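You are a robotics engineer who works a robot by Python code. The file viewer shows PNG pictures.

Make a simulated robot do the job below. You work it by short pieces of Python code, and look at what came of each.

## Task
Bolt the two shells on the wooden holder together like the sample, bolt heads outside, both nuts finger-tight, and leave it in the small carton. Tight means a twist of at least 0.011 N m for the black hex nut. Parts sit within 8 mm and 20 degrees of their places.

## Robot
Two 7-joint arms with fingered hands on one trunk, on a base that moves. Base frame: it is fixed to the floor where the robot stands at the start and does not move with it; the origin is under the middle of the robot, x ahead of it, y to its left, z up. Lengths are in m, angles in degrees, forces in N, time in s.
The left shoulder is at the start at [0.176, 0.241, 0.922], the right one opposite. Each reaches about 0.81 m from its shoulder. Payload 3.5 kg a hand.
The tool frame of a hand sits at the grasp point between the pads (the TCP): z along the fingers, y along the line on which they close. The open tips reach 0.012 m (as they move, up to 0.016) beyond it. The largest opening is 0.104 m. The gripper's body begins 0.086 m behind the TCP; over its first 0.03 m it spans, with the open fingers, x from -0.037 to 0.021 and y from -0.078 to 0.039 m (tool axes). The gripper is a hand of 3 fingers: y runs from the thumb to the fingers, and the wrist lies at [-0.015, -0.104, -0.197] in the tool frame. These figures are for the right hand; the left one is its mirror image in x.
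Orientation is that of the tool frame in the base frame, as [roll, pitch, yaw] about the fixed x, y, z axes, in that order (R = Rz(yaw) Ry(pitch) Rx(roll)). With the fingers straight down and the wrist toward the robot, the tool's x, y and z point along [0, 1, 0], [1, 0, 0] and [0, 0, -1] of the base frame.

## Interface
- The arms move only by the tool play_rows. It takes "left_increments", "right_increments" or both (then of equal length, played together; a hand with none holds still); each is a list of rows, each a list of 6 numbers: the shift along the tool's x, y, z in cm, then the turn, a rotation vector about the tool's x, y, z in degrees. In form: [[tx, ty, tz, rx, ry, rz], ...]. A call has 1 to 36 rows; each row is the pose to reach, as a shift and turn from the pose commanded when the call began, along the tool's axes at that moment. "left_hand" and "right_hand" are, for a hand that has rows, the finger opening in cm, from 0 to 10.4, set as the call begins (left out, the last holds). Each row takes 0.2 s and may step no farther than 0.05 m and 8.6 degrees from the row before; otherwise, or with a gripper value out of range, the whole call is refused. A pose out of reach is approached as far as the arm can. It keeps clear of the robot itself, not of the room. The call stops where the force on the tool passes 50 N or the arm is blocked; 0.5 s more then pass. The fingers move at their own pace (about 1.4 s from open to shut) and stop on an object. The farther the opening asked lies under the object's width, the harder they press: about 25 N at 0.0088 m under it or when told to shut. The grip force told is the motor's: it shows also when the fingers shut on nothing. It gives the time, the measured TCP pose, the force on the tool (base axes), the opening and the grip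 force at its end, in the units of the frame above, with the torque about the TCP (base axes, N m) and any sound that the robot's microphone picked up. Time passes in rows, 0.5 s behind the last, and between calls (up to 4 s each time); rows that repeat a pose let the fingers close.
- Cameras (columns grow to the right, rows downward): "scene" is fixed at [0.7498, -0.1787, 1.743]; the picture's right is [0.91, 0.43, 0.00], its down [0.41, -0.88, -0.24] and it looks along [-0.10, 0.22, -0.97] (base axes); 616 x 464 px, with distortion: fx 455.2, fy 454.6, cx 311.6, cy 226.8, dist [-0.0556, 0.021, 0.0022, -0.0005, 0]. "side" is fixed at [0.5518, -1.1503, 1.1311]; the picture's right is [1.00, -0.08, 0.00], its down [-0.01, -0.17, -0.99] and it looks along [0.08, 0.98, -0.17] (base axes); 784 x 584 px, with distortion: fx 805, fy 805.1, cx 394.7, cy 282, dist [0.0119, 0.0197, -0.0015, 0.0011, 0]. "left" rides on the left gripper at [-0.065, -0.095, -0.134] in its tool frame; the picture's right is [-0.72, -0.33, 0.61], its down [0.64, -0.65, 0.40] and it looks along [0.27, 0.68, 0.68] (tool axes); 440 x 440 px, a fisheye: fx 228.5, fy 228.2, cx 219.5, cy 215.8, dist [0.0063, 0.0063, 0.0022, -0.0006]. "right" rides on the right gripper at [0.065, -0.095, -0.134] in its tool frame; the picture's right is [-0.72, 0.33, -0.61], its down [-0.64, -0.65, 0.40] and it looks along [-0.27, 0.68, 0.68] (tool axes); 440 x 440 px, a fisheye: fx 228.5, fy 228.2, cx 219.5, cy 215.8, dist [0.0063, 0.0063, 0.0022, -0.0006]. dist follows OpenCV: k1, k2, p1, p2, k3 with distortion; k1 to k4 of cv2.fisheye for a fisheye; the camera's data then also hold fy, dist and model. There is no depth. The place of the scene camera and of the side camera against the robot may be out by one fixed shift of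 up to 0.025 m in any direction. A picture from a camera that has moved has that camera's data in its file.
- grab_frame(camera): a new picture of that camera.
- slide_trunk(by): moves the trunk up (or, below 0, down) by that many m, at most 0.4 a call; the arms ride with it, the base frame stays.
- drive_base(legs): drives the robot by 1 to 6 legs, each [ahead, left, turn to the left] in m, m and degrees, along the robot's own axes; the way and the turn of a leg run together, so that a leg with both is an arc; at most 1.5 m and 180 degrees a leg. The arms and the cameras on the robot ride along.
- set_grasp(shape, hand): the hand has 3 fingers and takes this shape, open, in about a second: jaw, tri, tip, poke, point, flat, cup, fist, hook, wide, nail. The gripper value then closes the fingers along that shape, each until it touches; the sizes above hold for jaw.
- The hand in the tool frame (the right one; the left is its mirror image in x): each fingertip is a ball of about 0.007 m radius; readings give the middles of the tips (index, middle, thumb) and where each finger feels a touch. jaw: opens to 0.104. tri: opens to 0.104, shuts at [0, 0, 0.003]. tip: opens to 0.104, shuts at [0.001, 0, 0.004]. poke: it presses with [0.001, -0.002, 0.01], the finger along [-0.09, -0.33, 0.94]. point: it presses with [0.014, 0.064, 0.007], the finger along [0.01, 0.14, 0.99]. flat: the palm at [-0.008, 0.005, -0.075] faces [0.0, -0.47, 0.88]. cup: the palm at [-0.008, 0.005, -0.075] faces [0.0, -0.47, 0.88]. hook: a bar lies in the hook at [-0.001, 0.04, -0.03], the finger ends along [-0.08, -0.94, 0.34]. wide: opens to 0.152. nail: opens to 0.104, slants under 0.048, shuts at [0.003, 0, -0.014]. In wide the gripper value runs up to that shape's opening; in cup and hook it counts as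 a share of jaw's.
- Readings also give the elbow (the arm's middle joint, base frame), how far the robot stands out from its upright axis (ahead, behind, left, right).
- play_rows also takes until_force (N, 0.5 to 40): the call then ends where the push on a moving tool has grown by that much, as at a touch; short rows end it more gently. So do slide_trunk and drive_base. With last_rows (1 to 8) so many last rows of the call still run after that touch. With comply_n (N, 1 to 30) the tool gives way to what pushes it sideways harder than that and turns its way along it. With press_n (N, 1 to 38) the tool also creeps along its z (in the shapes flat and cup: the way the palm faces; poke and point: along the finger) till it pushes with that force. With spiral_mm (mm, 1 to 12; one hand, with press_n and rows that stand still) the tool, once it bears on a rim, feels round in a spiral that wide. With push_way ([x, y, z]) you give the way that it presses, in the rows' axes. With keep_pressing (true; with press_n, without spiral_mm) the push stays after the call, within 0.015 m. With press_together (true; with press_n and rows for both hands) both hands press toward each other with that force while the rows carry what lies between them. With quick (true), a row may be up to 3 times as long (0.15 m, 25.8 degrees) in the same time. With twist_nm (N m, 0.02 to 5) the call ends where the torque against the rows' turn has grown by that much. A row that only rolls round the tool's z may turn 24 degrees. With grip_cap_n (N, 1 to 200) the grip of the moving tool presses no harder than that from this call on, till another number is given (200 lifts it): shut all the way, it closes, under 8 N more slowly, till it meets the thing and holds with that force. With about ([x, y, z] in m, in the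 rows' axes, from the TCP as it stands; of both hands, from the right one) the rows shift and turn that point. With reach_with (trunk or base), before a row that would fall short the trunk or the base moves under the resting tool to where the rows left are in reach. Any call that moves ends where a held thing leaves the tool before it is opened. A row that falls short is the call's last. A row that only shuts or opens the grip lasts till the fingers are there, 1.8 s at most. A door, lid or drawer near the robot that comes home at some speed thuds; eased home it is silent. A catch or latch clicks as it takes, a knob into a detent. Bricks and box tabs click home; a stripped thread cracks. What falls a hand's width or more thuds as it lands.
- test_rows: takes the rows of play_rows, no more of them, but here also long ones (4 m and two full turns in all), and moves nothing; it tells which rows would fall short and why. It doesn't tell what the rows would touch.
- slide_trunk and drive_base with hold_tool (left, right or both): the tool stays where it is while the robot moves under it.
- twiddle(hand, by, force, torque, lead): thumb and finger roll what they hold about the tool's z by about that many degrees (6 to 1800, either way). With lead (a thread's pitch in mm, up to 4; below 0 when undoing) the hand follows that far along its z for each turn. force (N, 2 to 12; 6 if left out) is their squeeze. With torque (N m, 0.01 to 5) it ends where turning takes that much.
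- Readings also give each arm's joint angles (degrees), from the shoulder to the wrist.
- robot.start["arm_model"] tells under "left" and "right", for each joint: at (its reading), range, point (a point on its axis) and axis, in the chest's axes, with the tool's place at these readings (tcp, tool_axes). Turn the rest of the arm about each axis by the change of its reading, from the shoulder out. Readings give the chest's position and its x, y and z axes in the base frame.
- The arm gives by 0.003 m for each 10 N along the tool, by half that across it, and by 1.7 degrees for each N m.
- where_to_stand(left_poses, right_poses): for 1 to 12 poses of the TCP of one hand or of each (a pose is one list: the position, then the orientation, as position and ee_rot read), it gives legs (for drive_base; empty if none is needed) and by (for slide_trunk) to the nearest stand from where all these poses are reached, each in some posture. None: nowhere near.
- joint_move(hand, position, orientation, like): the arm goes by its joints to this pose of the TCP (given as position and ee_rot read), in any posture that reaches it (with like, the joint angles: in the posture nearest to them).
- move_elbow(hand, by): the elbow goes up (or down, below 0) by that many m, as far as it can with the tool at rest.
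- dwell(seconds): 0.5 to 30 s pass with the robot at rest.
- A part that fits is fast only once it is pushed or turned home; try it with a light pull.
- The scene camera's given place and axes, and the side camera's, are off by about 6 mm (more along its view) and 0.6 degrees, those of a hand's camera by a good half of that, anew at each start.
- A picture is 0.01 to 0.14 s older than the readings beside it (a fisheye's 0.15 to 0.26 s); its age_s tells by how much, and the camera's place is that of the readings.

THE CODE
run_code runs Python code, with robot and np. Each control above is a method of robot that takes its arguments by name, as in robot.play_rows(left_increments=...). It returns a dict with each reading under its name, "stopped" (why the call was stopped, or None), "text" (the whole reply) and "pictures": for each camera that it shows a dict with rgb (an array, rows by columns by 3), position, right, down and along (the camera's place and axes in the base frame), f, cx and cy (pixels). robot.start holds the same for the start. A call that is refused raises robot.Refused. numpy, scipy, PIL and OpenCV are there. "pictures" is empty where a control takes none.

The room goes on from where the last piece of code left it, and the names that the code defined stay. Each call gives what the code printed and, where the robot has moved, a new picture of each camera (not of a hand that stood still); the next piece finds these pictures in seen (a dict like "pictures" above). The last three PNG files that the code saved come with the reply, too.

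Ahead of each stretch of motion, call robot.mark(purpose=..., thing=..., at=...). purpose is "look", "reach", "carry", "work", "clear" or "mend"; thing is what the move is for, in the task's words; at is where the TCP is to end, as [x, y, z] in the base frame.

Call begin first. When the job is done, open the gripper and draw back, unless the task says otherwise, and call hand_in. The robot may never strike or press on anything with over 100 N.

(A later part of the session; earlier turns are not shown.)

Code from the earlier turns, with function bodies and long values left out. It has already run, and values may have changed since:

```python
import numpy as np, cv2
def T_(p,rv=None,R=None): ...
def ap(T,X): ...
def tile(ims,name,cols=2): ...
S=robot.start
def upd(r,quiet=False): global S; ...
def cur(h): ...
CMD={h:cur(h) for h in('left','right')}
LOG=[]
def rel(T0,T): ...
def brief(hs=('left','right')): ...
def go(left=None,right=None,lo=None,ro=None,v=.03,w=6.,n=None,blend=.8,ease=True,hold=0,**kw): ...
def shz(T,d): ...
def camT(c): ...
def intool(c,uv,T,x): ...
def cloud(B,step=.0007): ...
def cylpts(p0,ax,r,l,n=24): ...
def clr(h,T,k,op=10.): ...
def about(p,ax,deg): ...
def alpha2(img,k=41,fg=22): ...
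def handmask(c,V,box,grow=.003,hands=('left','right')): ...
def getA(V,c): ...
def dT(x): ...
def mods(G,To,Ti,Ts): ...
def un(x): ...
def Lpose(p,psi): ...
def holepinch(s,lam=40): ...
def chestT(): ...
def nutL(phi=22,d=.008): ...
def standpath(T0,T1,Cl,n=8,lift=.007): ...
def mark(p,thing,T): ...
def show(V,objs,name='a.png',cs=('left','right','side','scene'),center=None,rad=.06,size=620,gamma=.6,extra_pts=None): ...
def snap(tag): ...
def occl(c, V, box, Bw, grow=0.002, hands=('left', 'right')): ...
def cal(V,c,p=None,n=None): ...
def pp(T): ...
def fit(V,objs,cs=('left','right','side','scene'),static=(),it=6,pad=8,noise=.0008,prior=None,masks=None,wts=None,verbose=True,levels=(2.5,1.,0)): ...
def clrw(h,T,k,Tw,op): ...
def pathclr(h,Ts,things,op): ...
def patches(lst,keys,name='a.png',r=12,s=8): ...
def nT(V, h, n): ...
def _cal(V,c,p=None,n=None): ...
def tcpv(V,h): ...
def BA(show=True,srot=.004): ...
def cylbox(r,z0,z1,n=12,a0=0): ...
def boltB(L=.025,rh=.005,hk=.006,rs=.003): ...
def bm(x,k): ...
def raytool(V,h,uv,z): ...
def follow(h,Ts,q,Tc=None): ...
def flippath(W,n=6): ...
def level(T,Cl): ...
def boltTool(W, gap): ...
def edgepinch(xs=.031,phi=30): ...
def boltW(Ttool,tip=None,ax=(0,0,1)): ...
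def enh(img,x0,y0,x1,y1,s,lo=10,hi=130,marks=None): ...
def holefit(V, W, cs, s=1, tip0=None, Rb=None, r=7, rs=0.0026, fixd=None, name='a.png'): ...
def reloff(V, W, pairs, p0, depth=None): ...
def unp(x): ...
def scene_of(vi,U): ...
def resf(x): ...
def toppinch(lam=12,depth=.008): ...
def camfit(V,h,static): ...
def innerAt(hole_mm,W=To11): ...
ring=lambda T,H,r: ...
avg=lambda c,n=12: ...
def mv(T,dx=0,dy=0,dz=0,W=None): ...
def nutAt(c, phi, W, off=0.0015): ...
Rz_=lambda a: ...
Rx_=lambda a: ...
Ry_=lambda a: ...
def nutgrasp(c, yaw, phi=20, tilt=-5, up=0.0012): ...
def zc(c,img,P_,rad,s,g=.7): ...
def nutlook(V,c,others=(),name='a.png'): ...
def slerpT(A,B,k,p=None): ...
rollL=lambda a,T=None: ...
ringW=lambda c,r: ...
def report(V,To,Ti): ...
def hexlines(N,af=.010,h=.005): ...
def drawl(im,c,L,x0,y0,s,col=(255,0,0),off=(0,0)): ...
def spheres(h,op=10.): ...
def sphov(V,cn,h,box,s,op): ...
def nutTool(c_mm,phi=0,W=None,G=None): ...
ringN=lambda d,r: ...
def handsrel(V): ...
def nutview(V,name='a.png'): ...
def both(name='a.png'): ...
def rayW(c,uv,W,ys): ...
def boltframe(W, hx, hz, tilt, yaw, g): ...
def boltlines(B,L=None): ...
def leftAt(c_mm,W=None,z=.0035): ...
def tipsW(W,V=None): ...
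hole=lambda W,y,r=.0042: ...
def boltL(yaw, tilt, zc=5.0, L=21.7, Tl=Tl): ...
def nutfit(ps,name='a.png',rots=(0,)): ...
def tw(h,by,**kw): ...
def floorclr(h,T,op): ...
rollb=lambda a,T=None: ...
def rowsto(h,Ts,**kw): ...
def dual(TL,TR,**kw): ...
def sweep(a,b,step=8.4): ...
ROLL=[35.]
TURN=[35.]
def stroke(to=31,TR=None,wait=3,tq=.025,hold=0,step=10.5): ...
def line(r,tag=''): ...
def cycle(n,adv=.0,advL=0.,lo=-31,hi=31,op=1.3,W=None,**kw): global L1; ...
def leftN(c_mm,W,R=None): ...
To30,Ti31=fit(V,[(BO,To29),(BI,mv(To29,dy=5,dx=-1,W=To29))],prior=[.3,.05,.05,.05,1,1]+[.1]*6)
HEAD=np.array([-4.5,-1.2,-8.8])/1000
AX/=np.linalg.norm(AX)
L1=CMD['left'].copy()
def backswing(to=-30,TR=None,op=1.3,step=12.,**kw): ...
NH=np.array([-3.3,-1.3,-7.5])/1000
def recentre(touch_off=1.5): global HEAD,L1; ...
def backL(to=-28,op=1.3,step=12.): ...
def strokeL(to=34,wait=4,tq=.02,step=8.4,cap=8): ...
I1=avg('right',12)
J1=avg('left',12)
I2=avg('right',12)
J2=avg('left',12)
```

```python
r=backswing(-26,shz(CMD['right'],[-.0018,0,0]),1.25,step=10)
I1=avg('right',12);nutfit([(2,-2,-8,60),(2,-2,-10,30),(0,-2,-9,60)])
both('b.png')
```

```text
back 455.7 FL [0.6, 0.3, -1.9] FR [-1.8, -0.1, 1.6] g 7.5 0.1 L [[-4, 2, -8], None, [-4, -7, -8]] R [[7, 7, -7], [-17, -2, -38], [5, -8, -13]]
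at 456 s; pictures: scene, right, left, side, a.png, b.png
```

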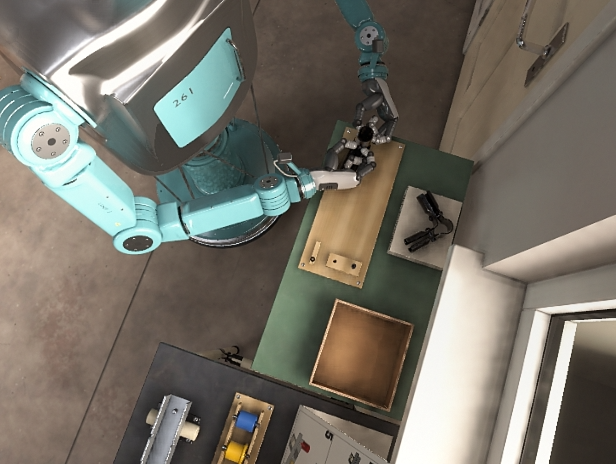

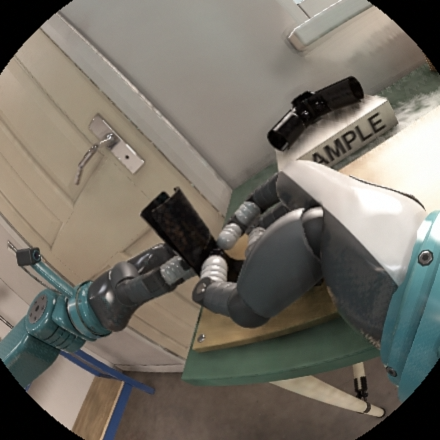

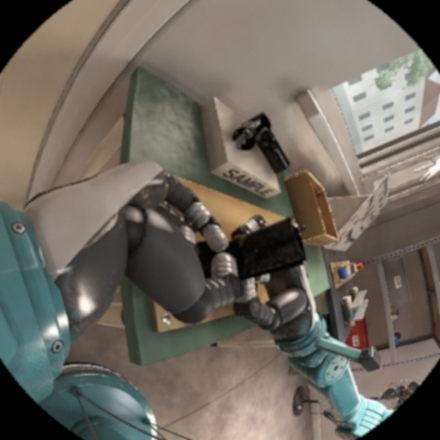

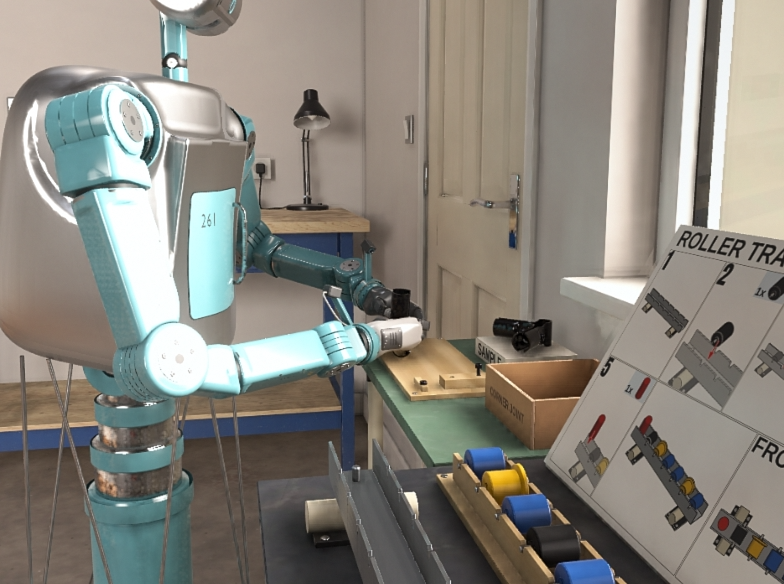

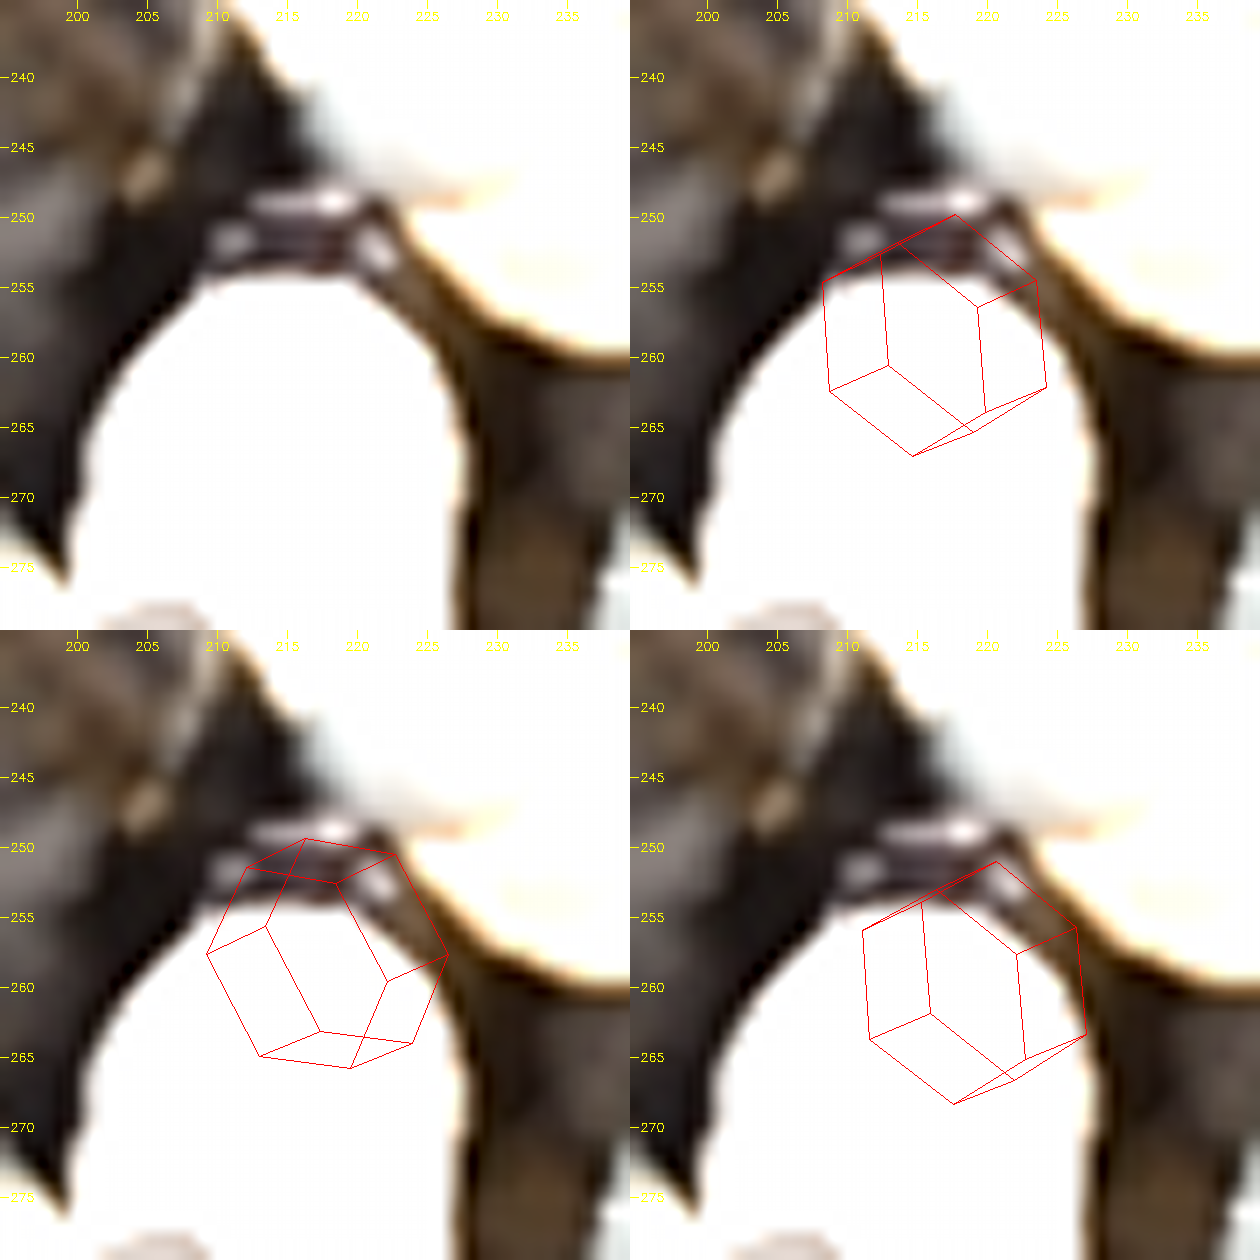

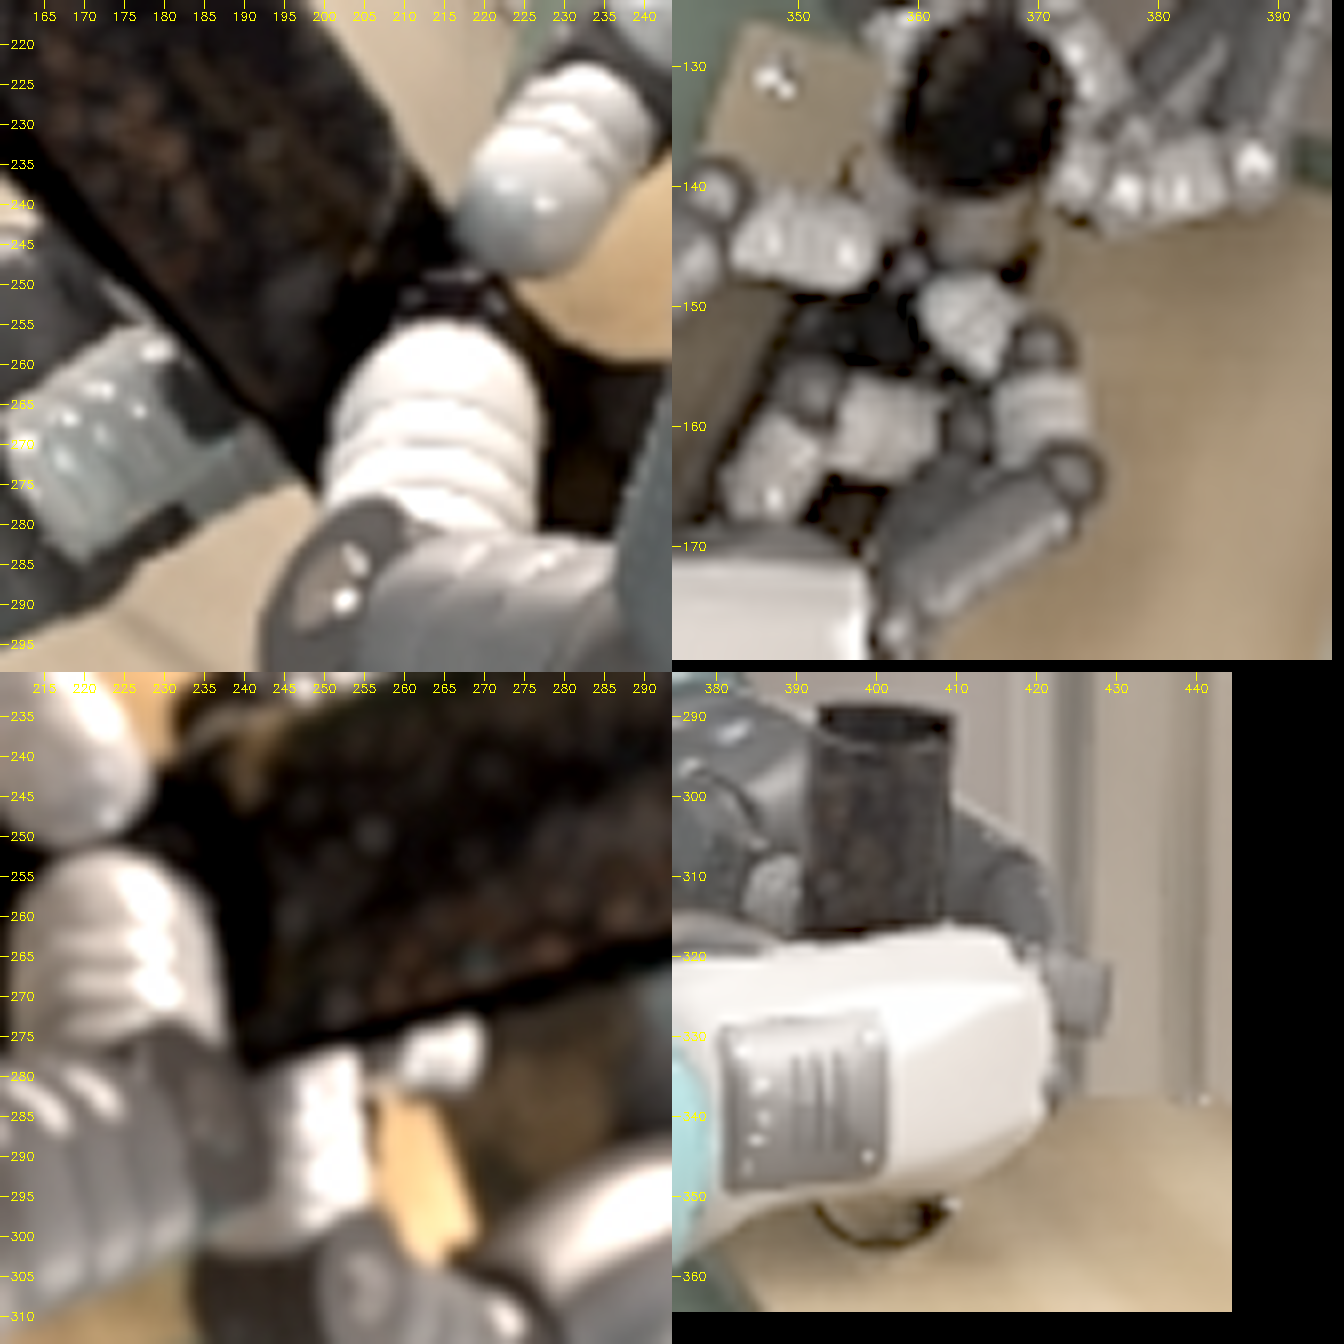

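```python
L1=mv(L1,dx=-1.2,W=To30)
r=stroke(5,TR=shz(CMD['right'],[.0004,-.001,0]),wait=5,step=6,tq=.02,hold=2);TURN[0]+=31
I2=avg('right',12);brief()
tile([enh(i,200,238,230,268,18,0,90) for i in(I1,I2)],'a.png',2)
```

```text
STOPPED stopped in row 14 (left hand): the torque grew by the amount asked; the commanded pose is now the measured one [('stopped in row 14 (left hand)', 'the torque grew by the amount asked; the commanded pose is now the measured one')]
fwd 5 459.2 FL [0.17, 1.43, -1.2] FR [-0.47, -1.13, 0.95] g 7.8 3.5 L [[-6, 3, -7], None, [-5, -8, -7]] R [[2, 3, -10], [-17, 2, -34], [3, -6, -13]]
left pos [0.6652, 0.2315, 0.8319] rot [87.0, 85.0, -12.9] F [0.8, 0.5, 0.1] M [0.0, -0.01, 0.0] open 0.0032 grip 7.8 
   tips [[-0.0037, 0.0077, -0.0129], [0.0089, -0.0033, -0.0574], [-0.0036, -0.0123, -0.0152]] q [-4.9, 21.4, 1.5, 97.1, 121.8, -51.0, -16.5] err(tool mm,deg) [-0.  0.  0. -0.  0. -0.]
right pos [0.661, 0.2243, 0.8264] rot [179.7, -84.5, 84.9] F [0.0, 0.2, 0.0] M [-0.04, 0.01, -0.02] open 0.0056 grip 3.5 
   tips [[0.003, 0.0084, -0.0142], [-0.0089, -0.0023, -0.055], [0.0027, -0.0133, -0.0151]] q [23.1, 10.7, -55.3, 90.7, 70.6, -6.4, 32.5] err(tool mm,deg) [ 2.7 -1.  -2.3  0.1  0.1  0.1]
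at 459 s; pictures: scene, right, left, side, a.png
```

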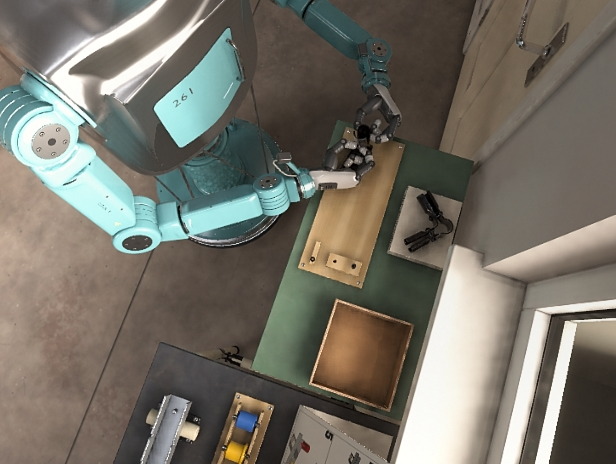

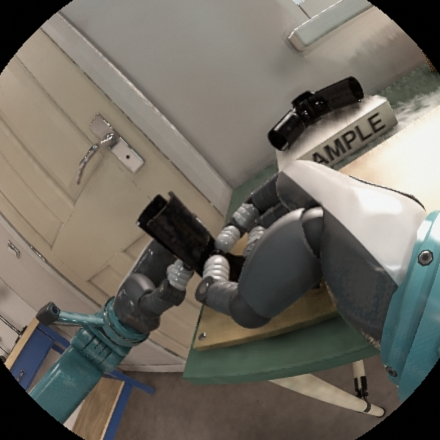

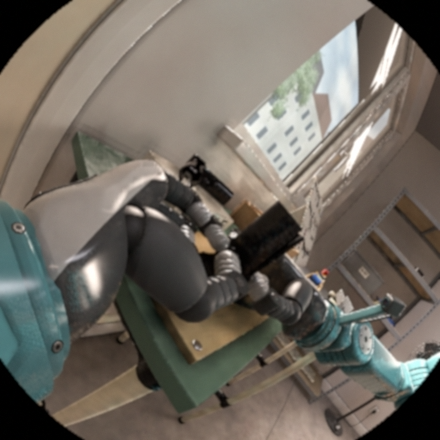

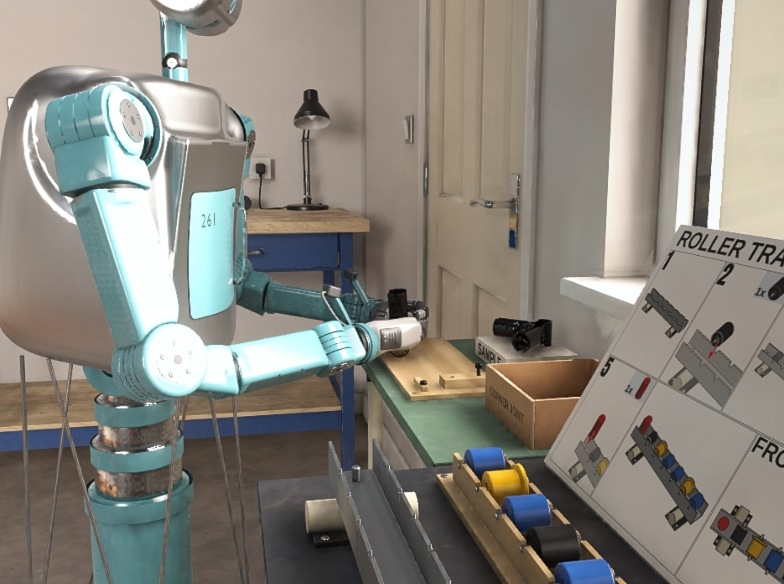

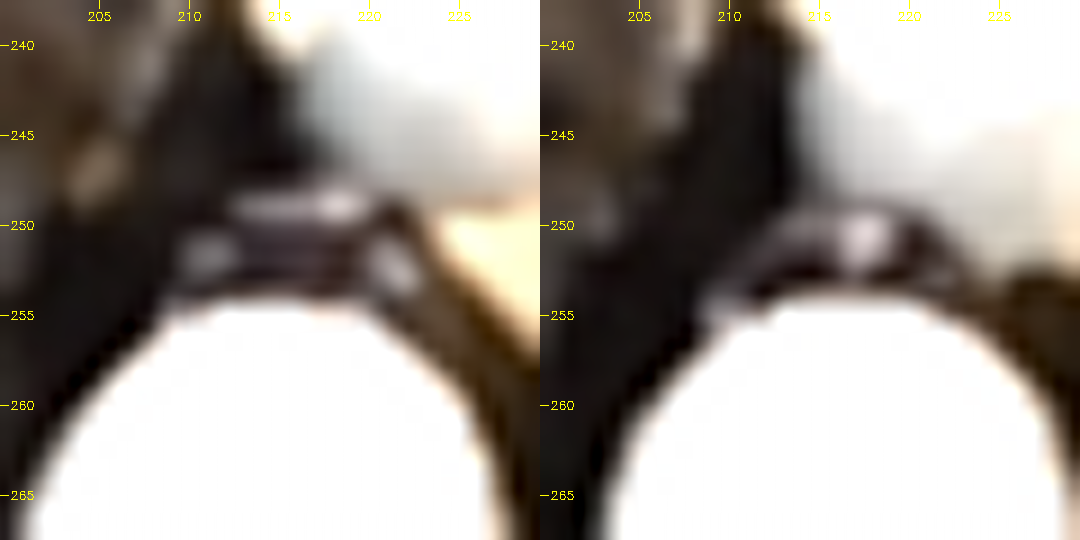

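```python
print(np.round(rel(rollb(5),CMD['left']),2))
L1=shz(CMD['left']@np.linalg.inv(about(HEAD,AX,ROLL[0])),[0,0,.002])
r=backL(-18,op=1.3,step=10);I1=avg('right',16);J1=avg('left',20);V=snap('left open')
c=cal(V,'left');Tl=tcpv(V,'left')
ims=[enh(J1,210,232,240,262,18,0,90)]
for p in[(-3.3,-1.3,-7.5),(-3.3,-1.3,-5)]:
    B=Tl@T_(np.array(p)/1000+[0,0,.003],R=np.eye(3));ims.append(drawl(enh(J1,210,232,240,262,18,0,90),c,boltlines(B),210,232,18))
ims.append(enh(I1,200,238,230,268,18,0,90))
tile(ims,'a.png',2)
```

```text
[-0.14  0.1  -0.23 -0.2  -0.25 -0.23]
backL 461.4 FL [-0.6, -0.3, 0.2] FR [0.0, 0.3, 0.8] g 0.1 2.9 L None R [[4, 3, -12], None, [3, -7, -13]]
left open 82 left cam-cmd [ 0.  -0.9 -1.5] read-cmd [-0.9 -1.  -1.7] rot [-0.4  0.1  0.2]
left open 82 right cam-cmd [-1.6 -0.9  3.4] read-cmd [-1.2 -1.8  2.8] rot [0.  0.1 0.1]
at 461 s; pictures: scene, left, side, a.png
```

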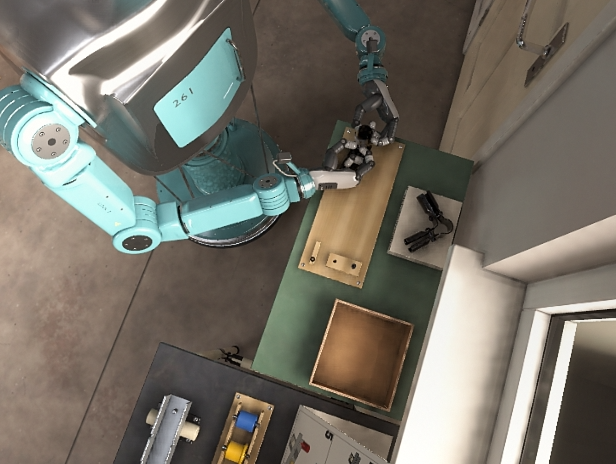

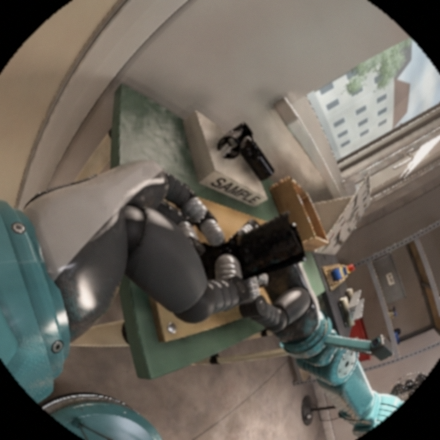

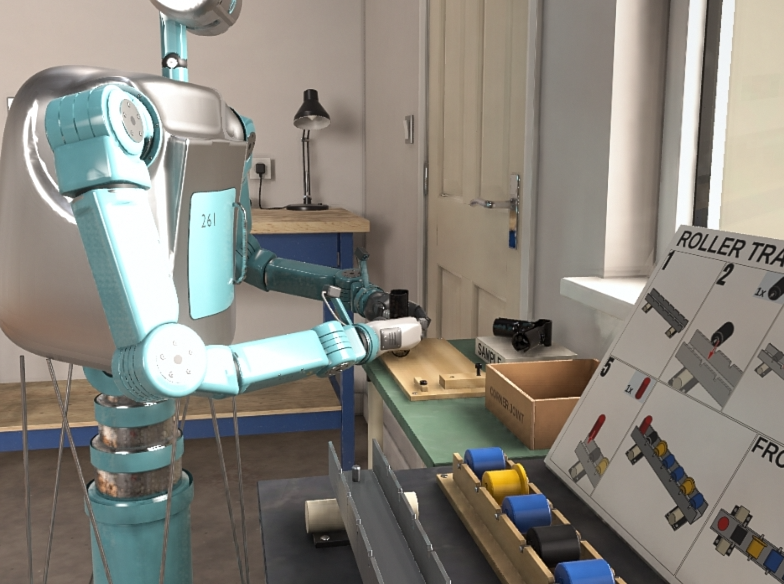

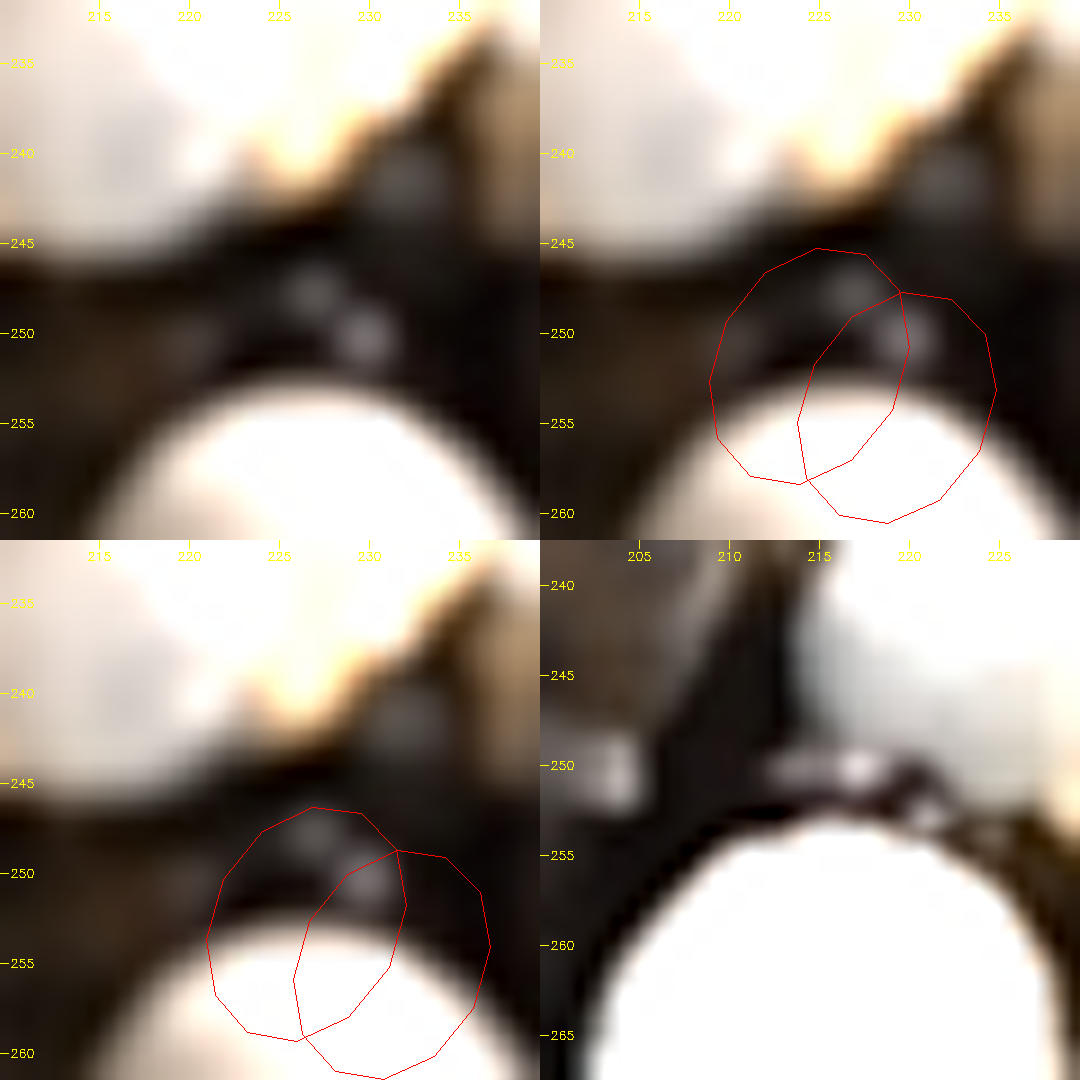

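```python
r=rowsto('left',[rollb(-18)]*5,left_hand=0,grip_cap_n=8);line(r);I1=avg('right',16);print(S['left_fingertips'],S['right_fingertips'],S['left_ft_torque'],S['right_ft_torque'])
Is=[I1]
for a0,a1 in((-18,-4),(-4,10)):
    r=rowsto('left',[rollb(a) for a in np.linspace(a0,a1,4)[1:]]+[rollb(a1)]*2,twist_nm=.06);line(r);Is.append(avg('right',16));ROLL[0]=a1
    print(S['left_fingertips'],S['right_fingertips'],S['left_ft_torque'],S['right_ft_torque'])
    if r['stopped']:break
tile([enh(i,200,238,230,268,18,0,90) for i in Is],'a.png',3)
```

```text
t 463.0
  + left_mean force : [0.2, 0.84, 0.07]
  + left_touch : [[-0.0023, 0.0023, -0.0074], None, [-0.0029, -0.0073, -0.0093]]
  + right_mean force : [-0.24, -1.01, -0.2]
  + right_touch : [[0.0047, 0.0043, -0.0124], None, [0.0028, -0.0068, -0.0128]]
  + left joints allow a turn about the tool's z of : [120.0, -180.0]
 463.0 FL [0.2, 0.84, 0.07] FR [-0.24, -1.01, -0.2] g 7.5 3.0 L [[-2, 2, -7], None, [-3, -7, -9]] R [[5, 4, -12], None, [3, -7, -13]]
[[-0.004, 0.0074, -0.0142], [0.0082, -0.0028, -0.0559], [-0.0032, -0.0127, -0.0148]] [[0.004, 0.0095, -0.0137], [-0.0095, -0.0032, -0.054], [0.0027, -0.0133, -0.0151]] [0.01, -0.01, 0.0] [-0.02, -0.02, 0.0]
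t 464.1
  + left_mean force : [0.36, 2.21, 0.35]
  + left_touch : [[-0.003, 0.003, -0.0079], None, [-0.0028, -0.0076, -0.008]]
  + right_mean force : [-0.17, -1.45, 0.13]
  + right_touch : [[0.0024, 0.0035, -0.009], None, [0.0029, -0.0068, -0.0129]]
  + left joints allow a turn about the tool's z of : [100.0, -200.0]
 464.1 FL [0.36, 2.21, 0.35] FR [-0.17, -1.45, 0.13] g 8.0 3.2 L [[-3, 3, -8], None, [-3, -8, -8]] R [[2, 4, -9], None, [3, -7, -13]]
[[-0.004, 0.0074, -0.0142], [0.0081, -0.0027, -0.0589], [-0.0032, -0.0127, -0.0148]] [[0.0029, 0.009, -0.013], [-0.0095, -0.0032, -0.054], [0.0027, -0.0133, -0.0151]] [-0.02, 0.02, 0.0] [-0.02, -0.02, -0.01]
t 465.6
  + left_mean force : [-0.37, 2.33, -0.37]
  + left_touch : [[-0.0045, 0.0029, -0.007], None, [-0.0037, -0.0074, -0.0078]]
  + right_mean force : [0.17, -2.12, -0.33]
  + right_touch : [[0.0027, 0.005, -0.0094], None, [0.0043, -0.0071, -0.0132]]
  + left joints allow a turn about the tool's z of : [80.0, -200.0]
 465.6 FL [-0.37, 2.33, -0.37] FR [0.17, -2.12, -0.33] g 8.0 6.7 L [[-4, 3, -7], None, [-4, -7, -8]] R [[3, 5, -9], None, [4, -7, -13]]
[[-0.004, 0.0074, -0.0142], [0.0081, -0.0027, -0.0589], [-0.0036, -0.012, -0.015]] [[0.0038, 0.0086, -0.0137], [-0.0082, -0.0027, -0.0544], [0.0027, -0.0133, -0.0151]] [0.0, 0.02, 0.02] [0.01, 0.0, -0.03]
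at 466 s; pictures: scene, left, side, a.png
```

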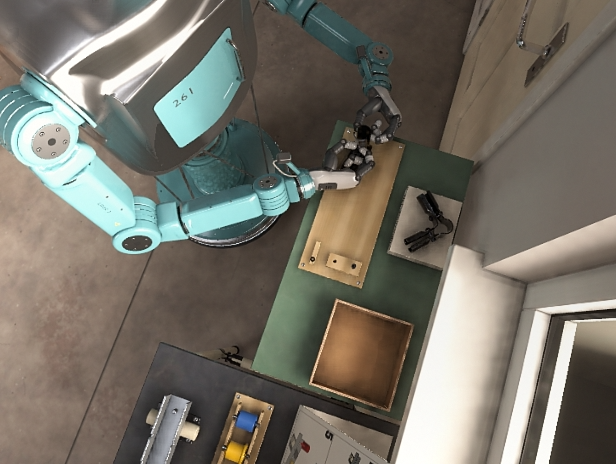

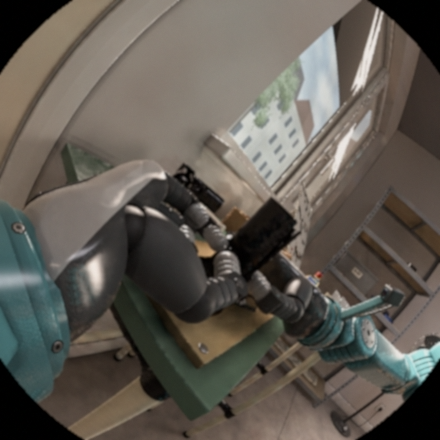

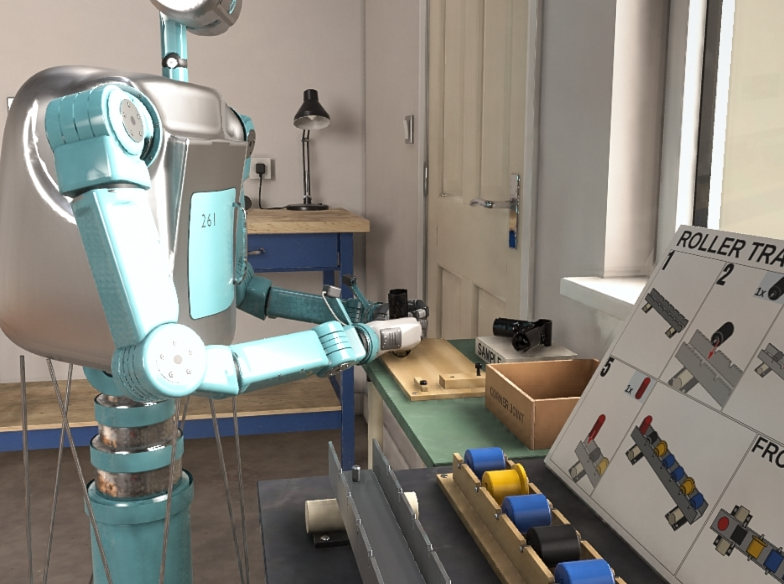

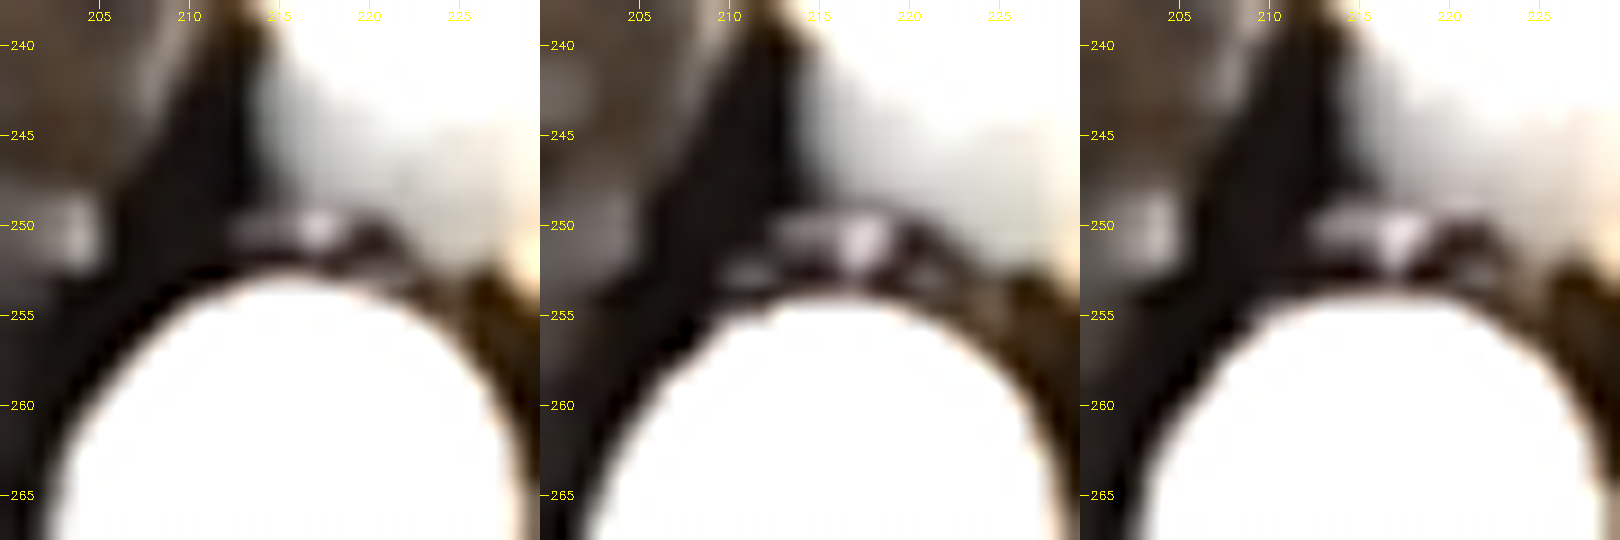

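```python
import re
def parse(t):
    d=dict(l.split(': ',1) for l in t.split('\n') if ': ' in l);return d
M=np.array([[eval(parse(t)['left_ft_torque']),eval(parse(t)['right_ft_torque'])] for t in LOG if 'left_ft_torque' in t]);print(len(M),M.mean(0).round(4),M.std(0).round(3))
def torq(n=6):
    o=[]
    for k in range(n):
        r=upd(robot.dwell(seconds=.5),True);o.append([r['left_ft_torque'],r['right_ft_torque']])
    o=np.array(o);print(o[:,:,1].T);print('mean',o.mean(0).round(3));line(r);return o
o=torq(6)
```

```text
162 [[-0.0009  0.0005 -0.002 ]
 [ 0.0017 -0.0016  0.0025]] [[0.022 0.019 0.026]
 [0.024 0.02  0.021]]
[[ 0.02  0.01  0.03 -0.01  0.02  0.03]
 [-0.02  0.   -0.01 -0.02 -0.03 -0.04]]
mean [[-0.022  0.017 -0.002]
 [ 0.018 -0.02  -0.008]]
 468.7 FL [-0.07, 2.51, -0.16] FR [-0.14, -2.63, 0.25] g 7.6 7.0 L [[-4, 3, -8], None, [-4, -7, -8]] R [[2, 3, -8], None, [4, -7, -13]]
at 469 s; pictures: scene, side
```

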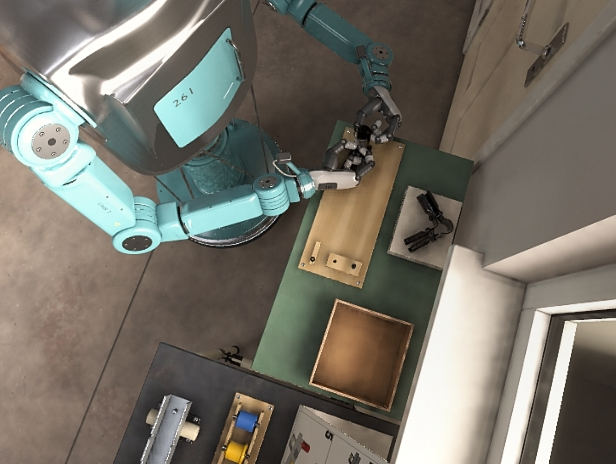

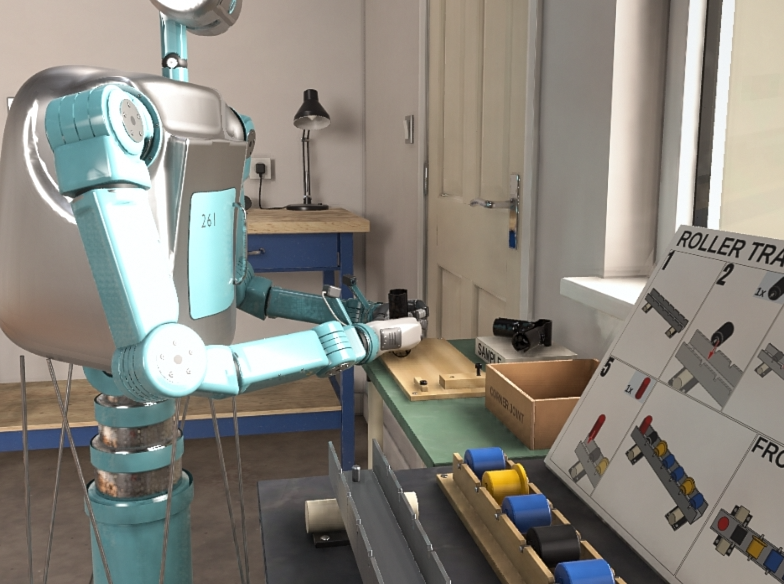

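```python
rows=[]
for t in LOG:
    d=parse(t)
    if 'left_ft_torque' not in d or float(d['t'])<236:continue
    rows.append((float(d['t']),eval(d['left_ft_torque'])[1],eval(d['right_ft_torque'])[1],float(d['right_grip_force']),float(d['left_grip_force']),eval(d['left_ee_rot'])))
A=np.array([r[:5] for r in rows])
for lo,hi in((236,310),(310,392),(392,406),(406,422),(443,470)):
    m=(A[:,0]>lo)&(A[:,0]<=hi)&(A[:,3]>1.5)&(A[:,4]>1.5);b=(A[:,0]>lo)&(A[:,0]<=hi)&(A[:,3]<1)
    print(lo,hi,'held n',m.sum(),((A[m,1]-A[m,2])/2).mean().round(4),'| open n',b.sum(),((A[b,1]-A[b,2])/2).mean().round(4) if b.any() else None)
print([(a[0],round((a[1]-a[2])/2,3)) for a in A if a[0]>385 and a[3]>1.5 and a[4]>1.5])
```

```text
236 310 held n 14 0.0025 | open n 13 0.0035
310 392 held n 16 0.0038 | open n 15 -0.0057
392 406 held n 2 -0.0175 | open n 3 0.0133
406 422 held n 5 0.008 | open n 1 0.015
443 470 held n 6 0.0083 | open n 1 -0.015
[(np.float64(386.0), np.float64(-0.015)), (np.float64(391.5), np.float64(0.0)), (np.float64(397.0), np.float64(-0.015)), (np.float64(402.6), np.float64(-0.02)), (np.float64(408.3), np.float64(0.02)), (np.float64(413.7), np.float64(0.005)), (np.float64(414.9), np.float64(0.01)), (np.float64(418.1), np.float64(-0.005)), (np.float64(420.8), np.float64(0.01)), (np.float64(425.4), np.float64(-0.015)), (np.float64(435.6), np.float64(0.005)), (np.float64(438.6), np.float64(-0.005)), (np.float64(439.7), np.float64(0.01)), (np.float64(446.2), np.float64(-0.005)), (np.float64(453.5), np.float64(0.03)), (np.float64(459.2), np.float64(-0.01)), (np.float64(463.0), np.float64(0.005)), (np.float64(464.1), np.float64(0.02)), (np.float64(465.6), np.float64(0.01))]
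at 469 s; pictures: none, as the robot has not moved
```

```python
r=go(right=shz(CMD['right'],[0,0,-.0008]),ro=0,n=1,hold=2,grip_cap_n=2,ease=False);line(r);Is=[avg('right',16)]
for a0,a1 in((10,22),(22,34)):
    r=rowsto('left',[rollb(a) for a in np.linspace(a0,a1,4)[1:]]+[rollb(a1)]*2);line(r);Is.append(avg('right',16));ROLL[0]=a1
    print(S['left_fingertips'],S['right_fingertips'],S['left_ft_torque'],S['right_ft_torque'])
    if r['stopped']:break
tile([enh(i,200,238,230,268,18,0,90) for i in Is],'a.png',3)
```

```text
t 469.7
  + left_mean force : [0.34, 1.99, -0.07]
  + left_touch : [[-0.0048, 0.0016, -0.0084], None, [-0.003, -0.0066, -0.0081]]
  + right_mean force : [-0.45, -1.64, -0.08]
  + right_touch : [[0.0022, 0.0038, -0.01], None, [0.004, -0.0071, -0.013]]
  + right joints allow a turn about the tool's z of : [0.0, 0.0]
right pos [0.6606, 0.2228, 0.8266] rot [179.7, -84.6, 84.9] F [0.4, -1.6, 0.0] M [0.01, -0.01, -0.01] open 0.0061 grip 2.4 
   tips [[0.003, 0.0089, -0.0138], [-0.0082, -0.0031, -0.0541], [0.0038, -0.013, -0.0144]] q [23.2, 10.9, -55.4, 90.8, 70.9, -6.3, 32.5] err(tool mm,deg) [ 2.7 -1.3 -3.   0.1  0.2  0.1]
 469.7 FL [0.34, 1.99, -0.07] FR [-0.45, -1.64, -0.08] g 3.2 2.4 L [[-5, 2, -8], None, [-3, -7, -8]] R [[2, 4, -10], None, [4, -7, -13]]
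t 470.8
  + left_mean force : [0.16, 2.58, -0.4]
  + left_touch : [[-0.0042, 0.0024, -0.008], None, [-0.0041, -0.0063, -0.0076]]
  + right_mean force : [-0.82, -2.37, -0.12]
  + right_touch : [[0.0031, 0.0039, -0.01], [-0.0162, 0.0004, -0.0323], [0.0037, -0.0065, -0.0133]]
  + left joints allow a turn about the tool's z of : [70.0, -210.0]
 470.8 FL [0.16, 2.58, -0.4] FR [-0.82, -2.37, -0.12] g 7.6 1.9 L [[-4, 2, -8], None, [-4, -6, -8]] R [[3, 4, -10], [-16, 0, -32], [4, -6, -13]]
[[-0.0045, 0.006, -0.0128], [0.0073, -0.0021, -0.0566], [-0.0022, -0.0116, -0.0147]] [[0.003, 0.0089, -0.0138], [-0.0083, -0.0036, -0.0522], [0.0038, -0.013, -0.0144]] [-0.01, 0.0, 0.02] [-0.03, -0.01, -0.01]
t 472.3
  + left_mean force : [-0.01, 2.48, -0.31]
  + left_touch : [[-0.0036, 0.0036, -0.0078], None, [-0.0029, -0.0068, -0.0077]]
  + right_mean force : [-0.25, -1.91, -0.46]
  + right_touch : [[0.0027, 0.0041, -0.0094], None, [0.0038, -0.0079, -0.0127]]
  + left joints allow a turn about the tool's z of : [50.0, -210.0]
 472.3 FL [-0.01, 2.48, -0.31] FR [-0.25, -1.91, -0.46] g 7.3 1.5 L [[-4, 4, -8], None, [-3, -7, -8]] R [[3, 4, -9], None, [4, -8, -13]]
[[-0.0045, 0.006, -0.0128], [0.0084, -0.0033, -0.0556], [-0.0022, -0.0116, -0.0147]] [[0.003, 0.0089, -0.0138], [-0.0083, -0.0036, -0.0522], [0.0024, -0.0138, -0.0158]] [-0.02, 0.04, -0.02] [0.02, 0.02, -0.01]
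at 472 s; pictures: scene, left, side, a.png
```

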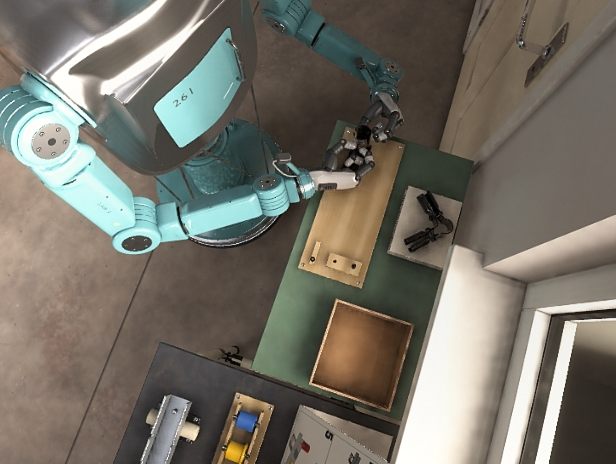

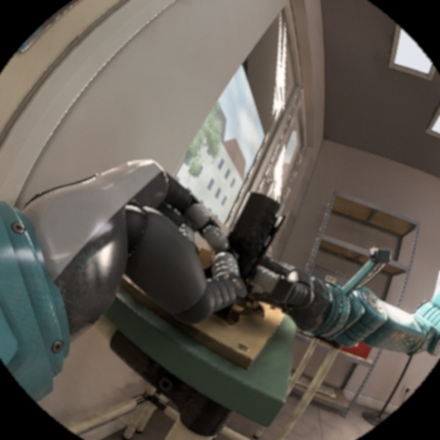

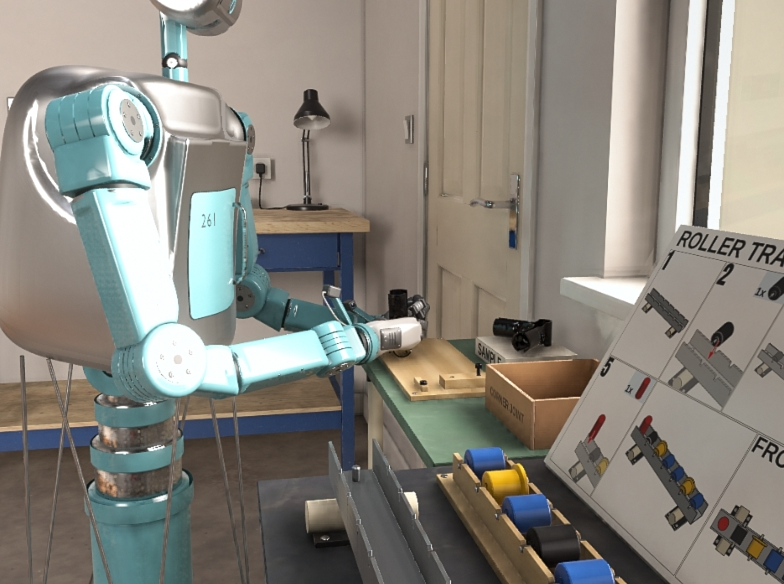

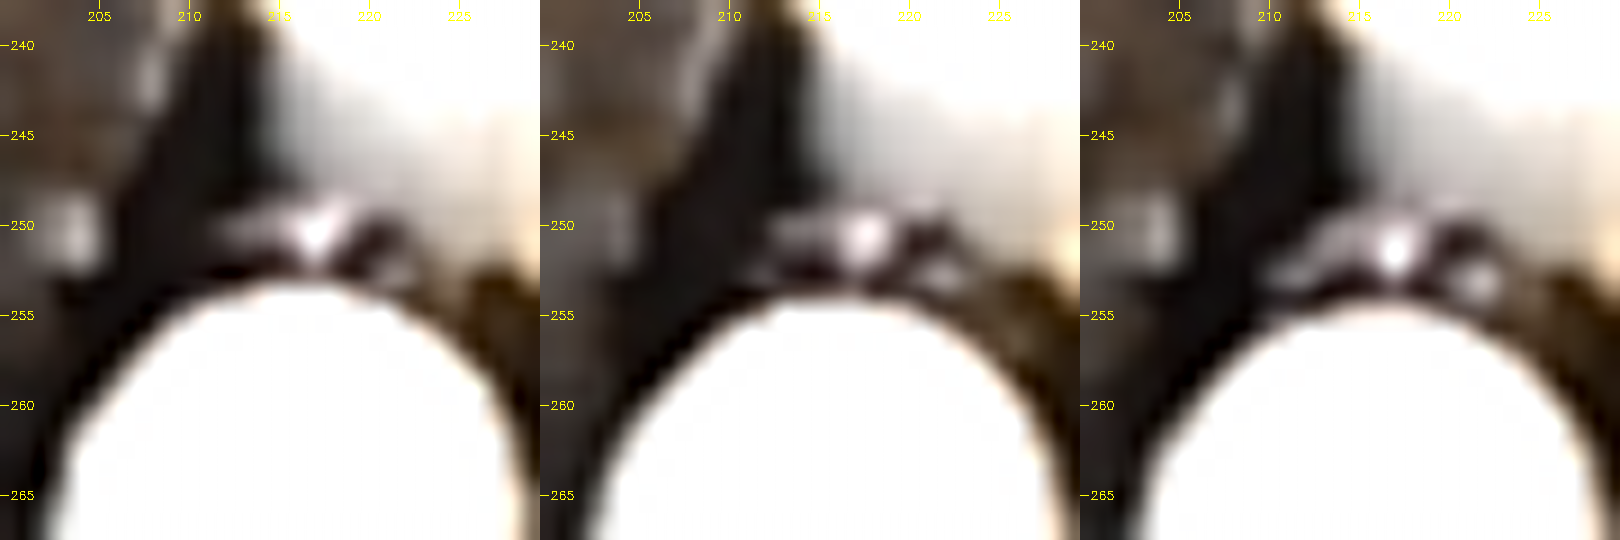

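```python
def torq(n=8,u=None):
    o=[]
    for k in range(n):
        r=upd(robot.dwell(seconds=.5),True);o.append([r['left_ft_torque'],r['right_ft_torque']])
    o=np.array(o);u=CMD['left'][:3,:3]@AX if u is None else u
    a=o@u;print('axis',u.round(2),'left',(-a[:,0]).mean().round(4),'right',a[:,1].mean().round(4),'+-',round(.021/np.sqrt(n),4));print('mean',o.mean(0).round(3));line(r);return o
o2=torq(10)
u=CMD['left'][:3,:3]@AX;print('earlier',(-(o@u)[:,0]).mean(),(o@u)[:,1].mean())
```

```text
axis [-0.23 -0.97 -0.11] left 0.02 right 0.0162 +- 0.0066
mean [[-0.008  0.023 -0.003]
 [ 0.018 -0.021 -0.001]]
 477.4 FL [0.01, 2.09, -1.01] FR [0.1, -1.87, -0.03] g 8.0 1.7 L [[-4, 2, -7], None, [-3, -8, -8]] R [[2, 4, -10], [-16, 2, -31], [4, -8, -12]]
earlier 0.010887075461735533 0.015982884333195686
at 477 s; pictures: scene, side
```

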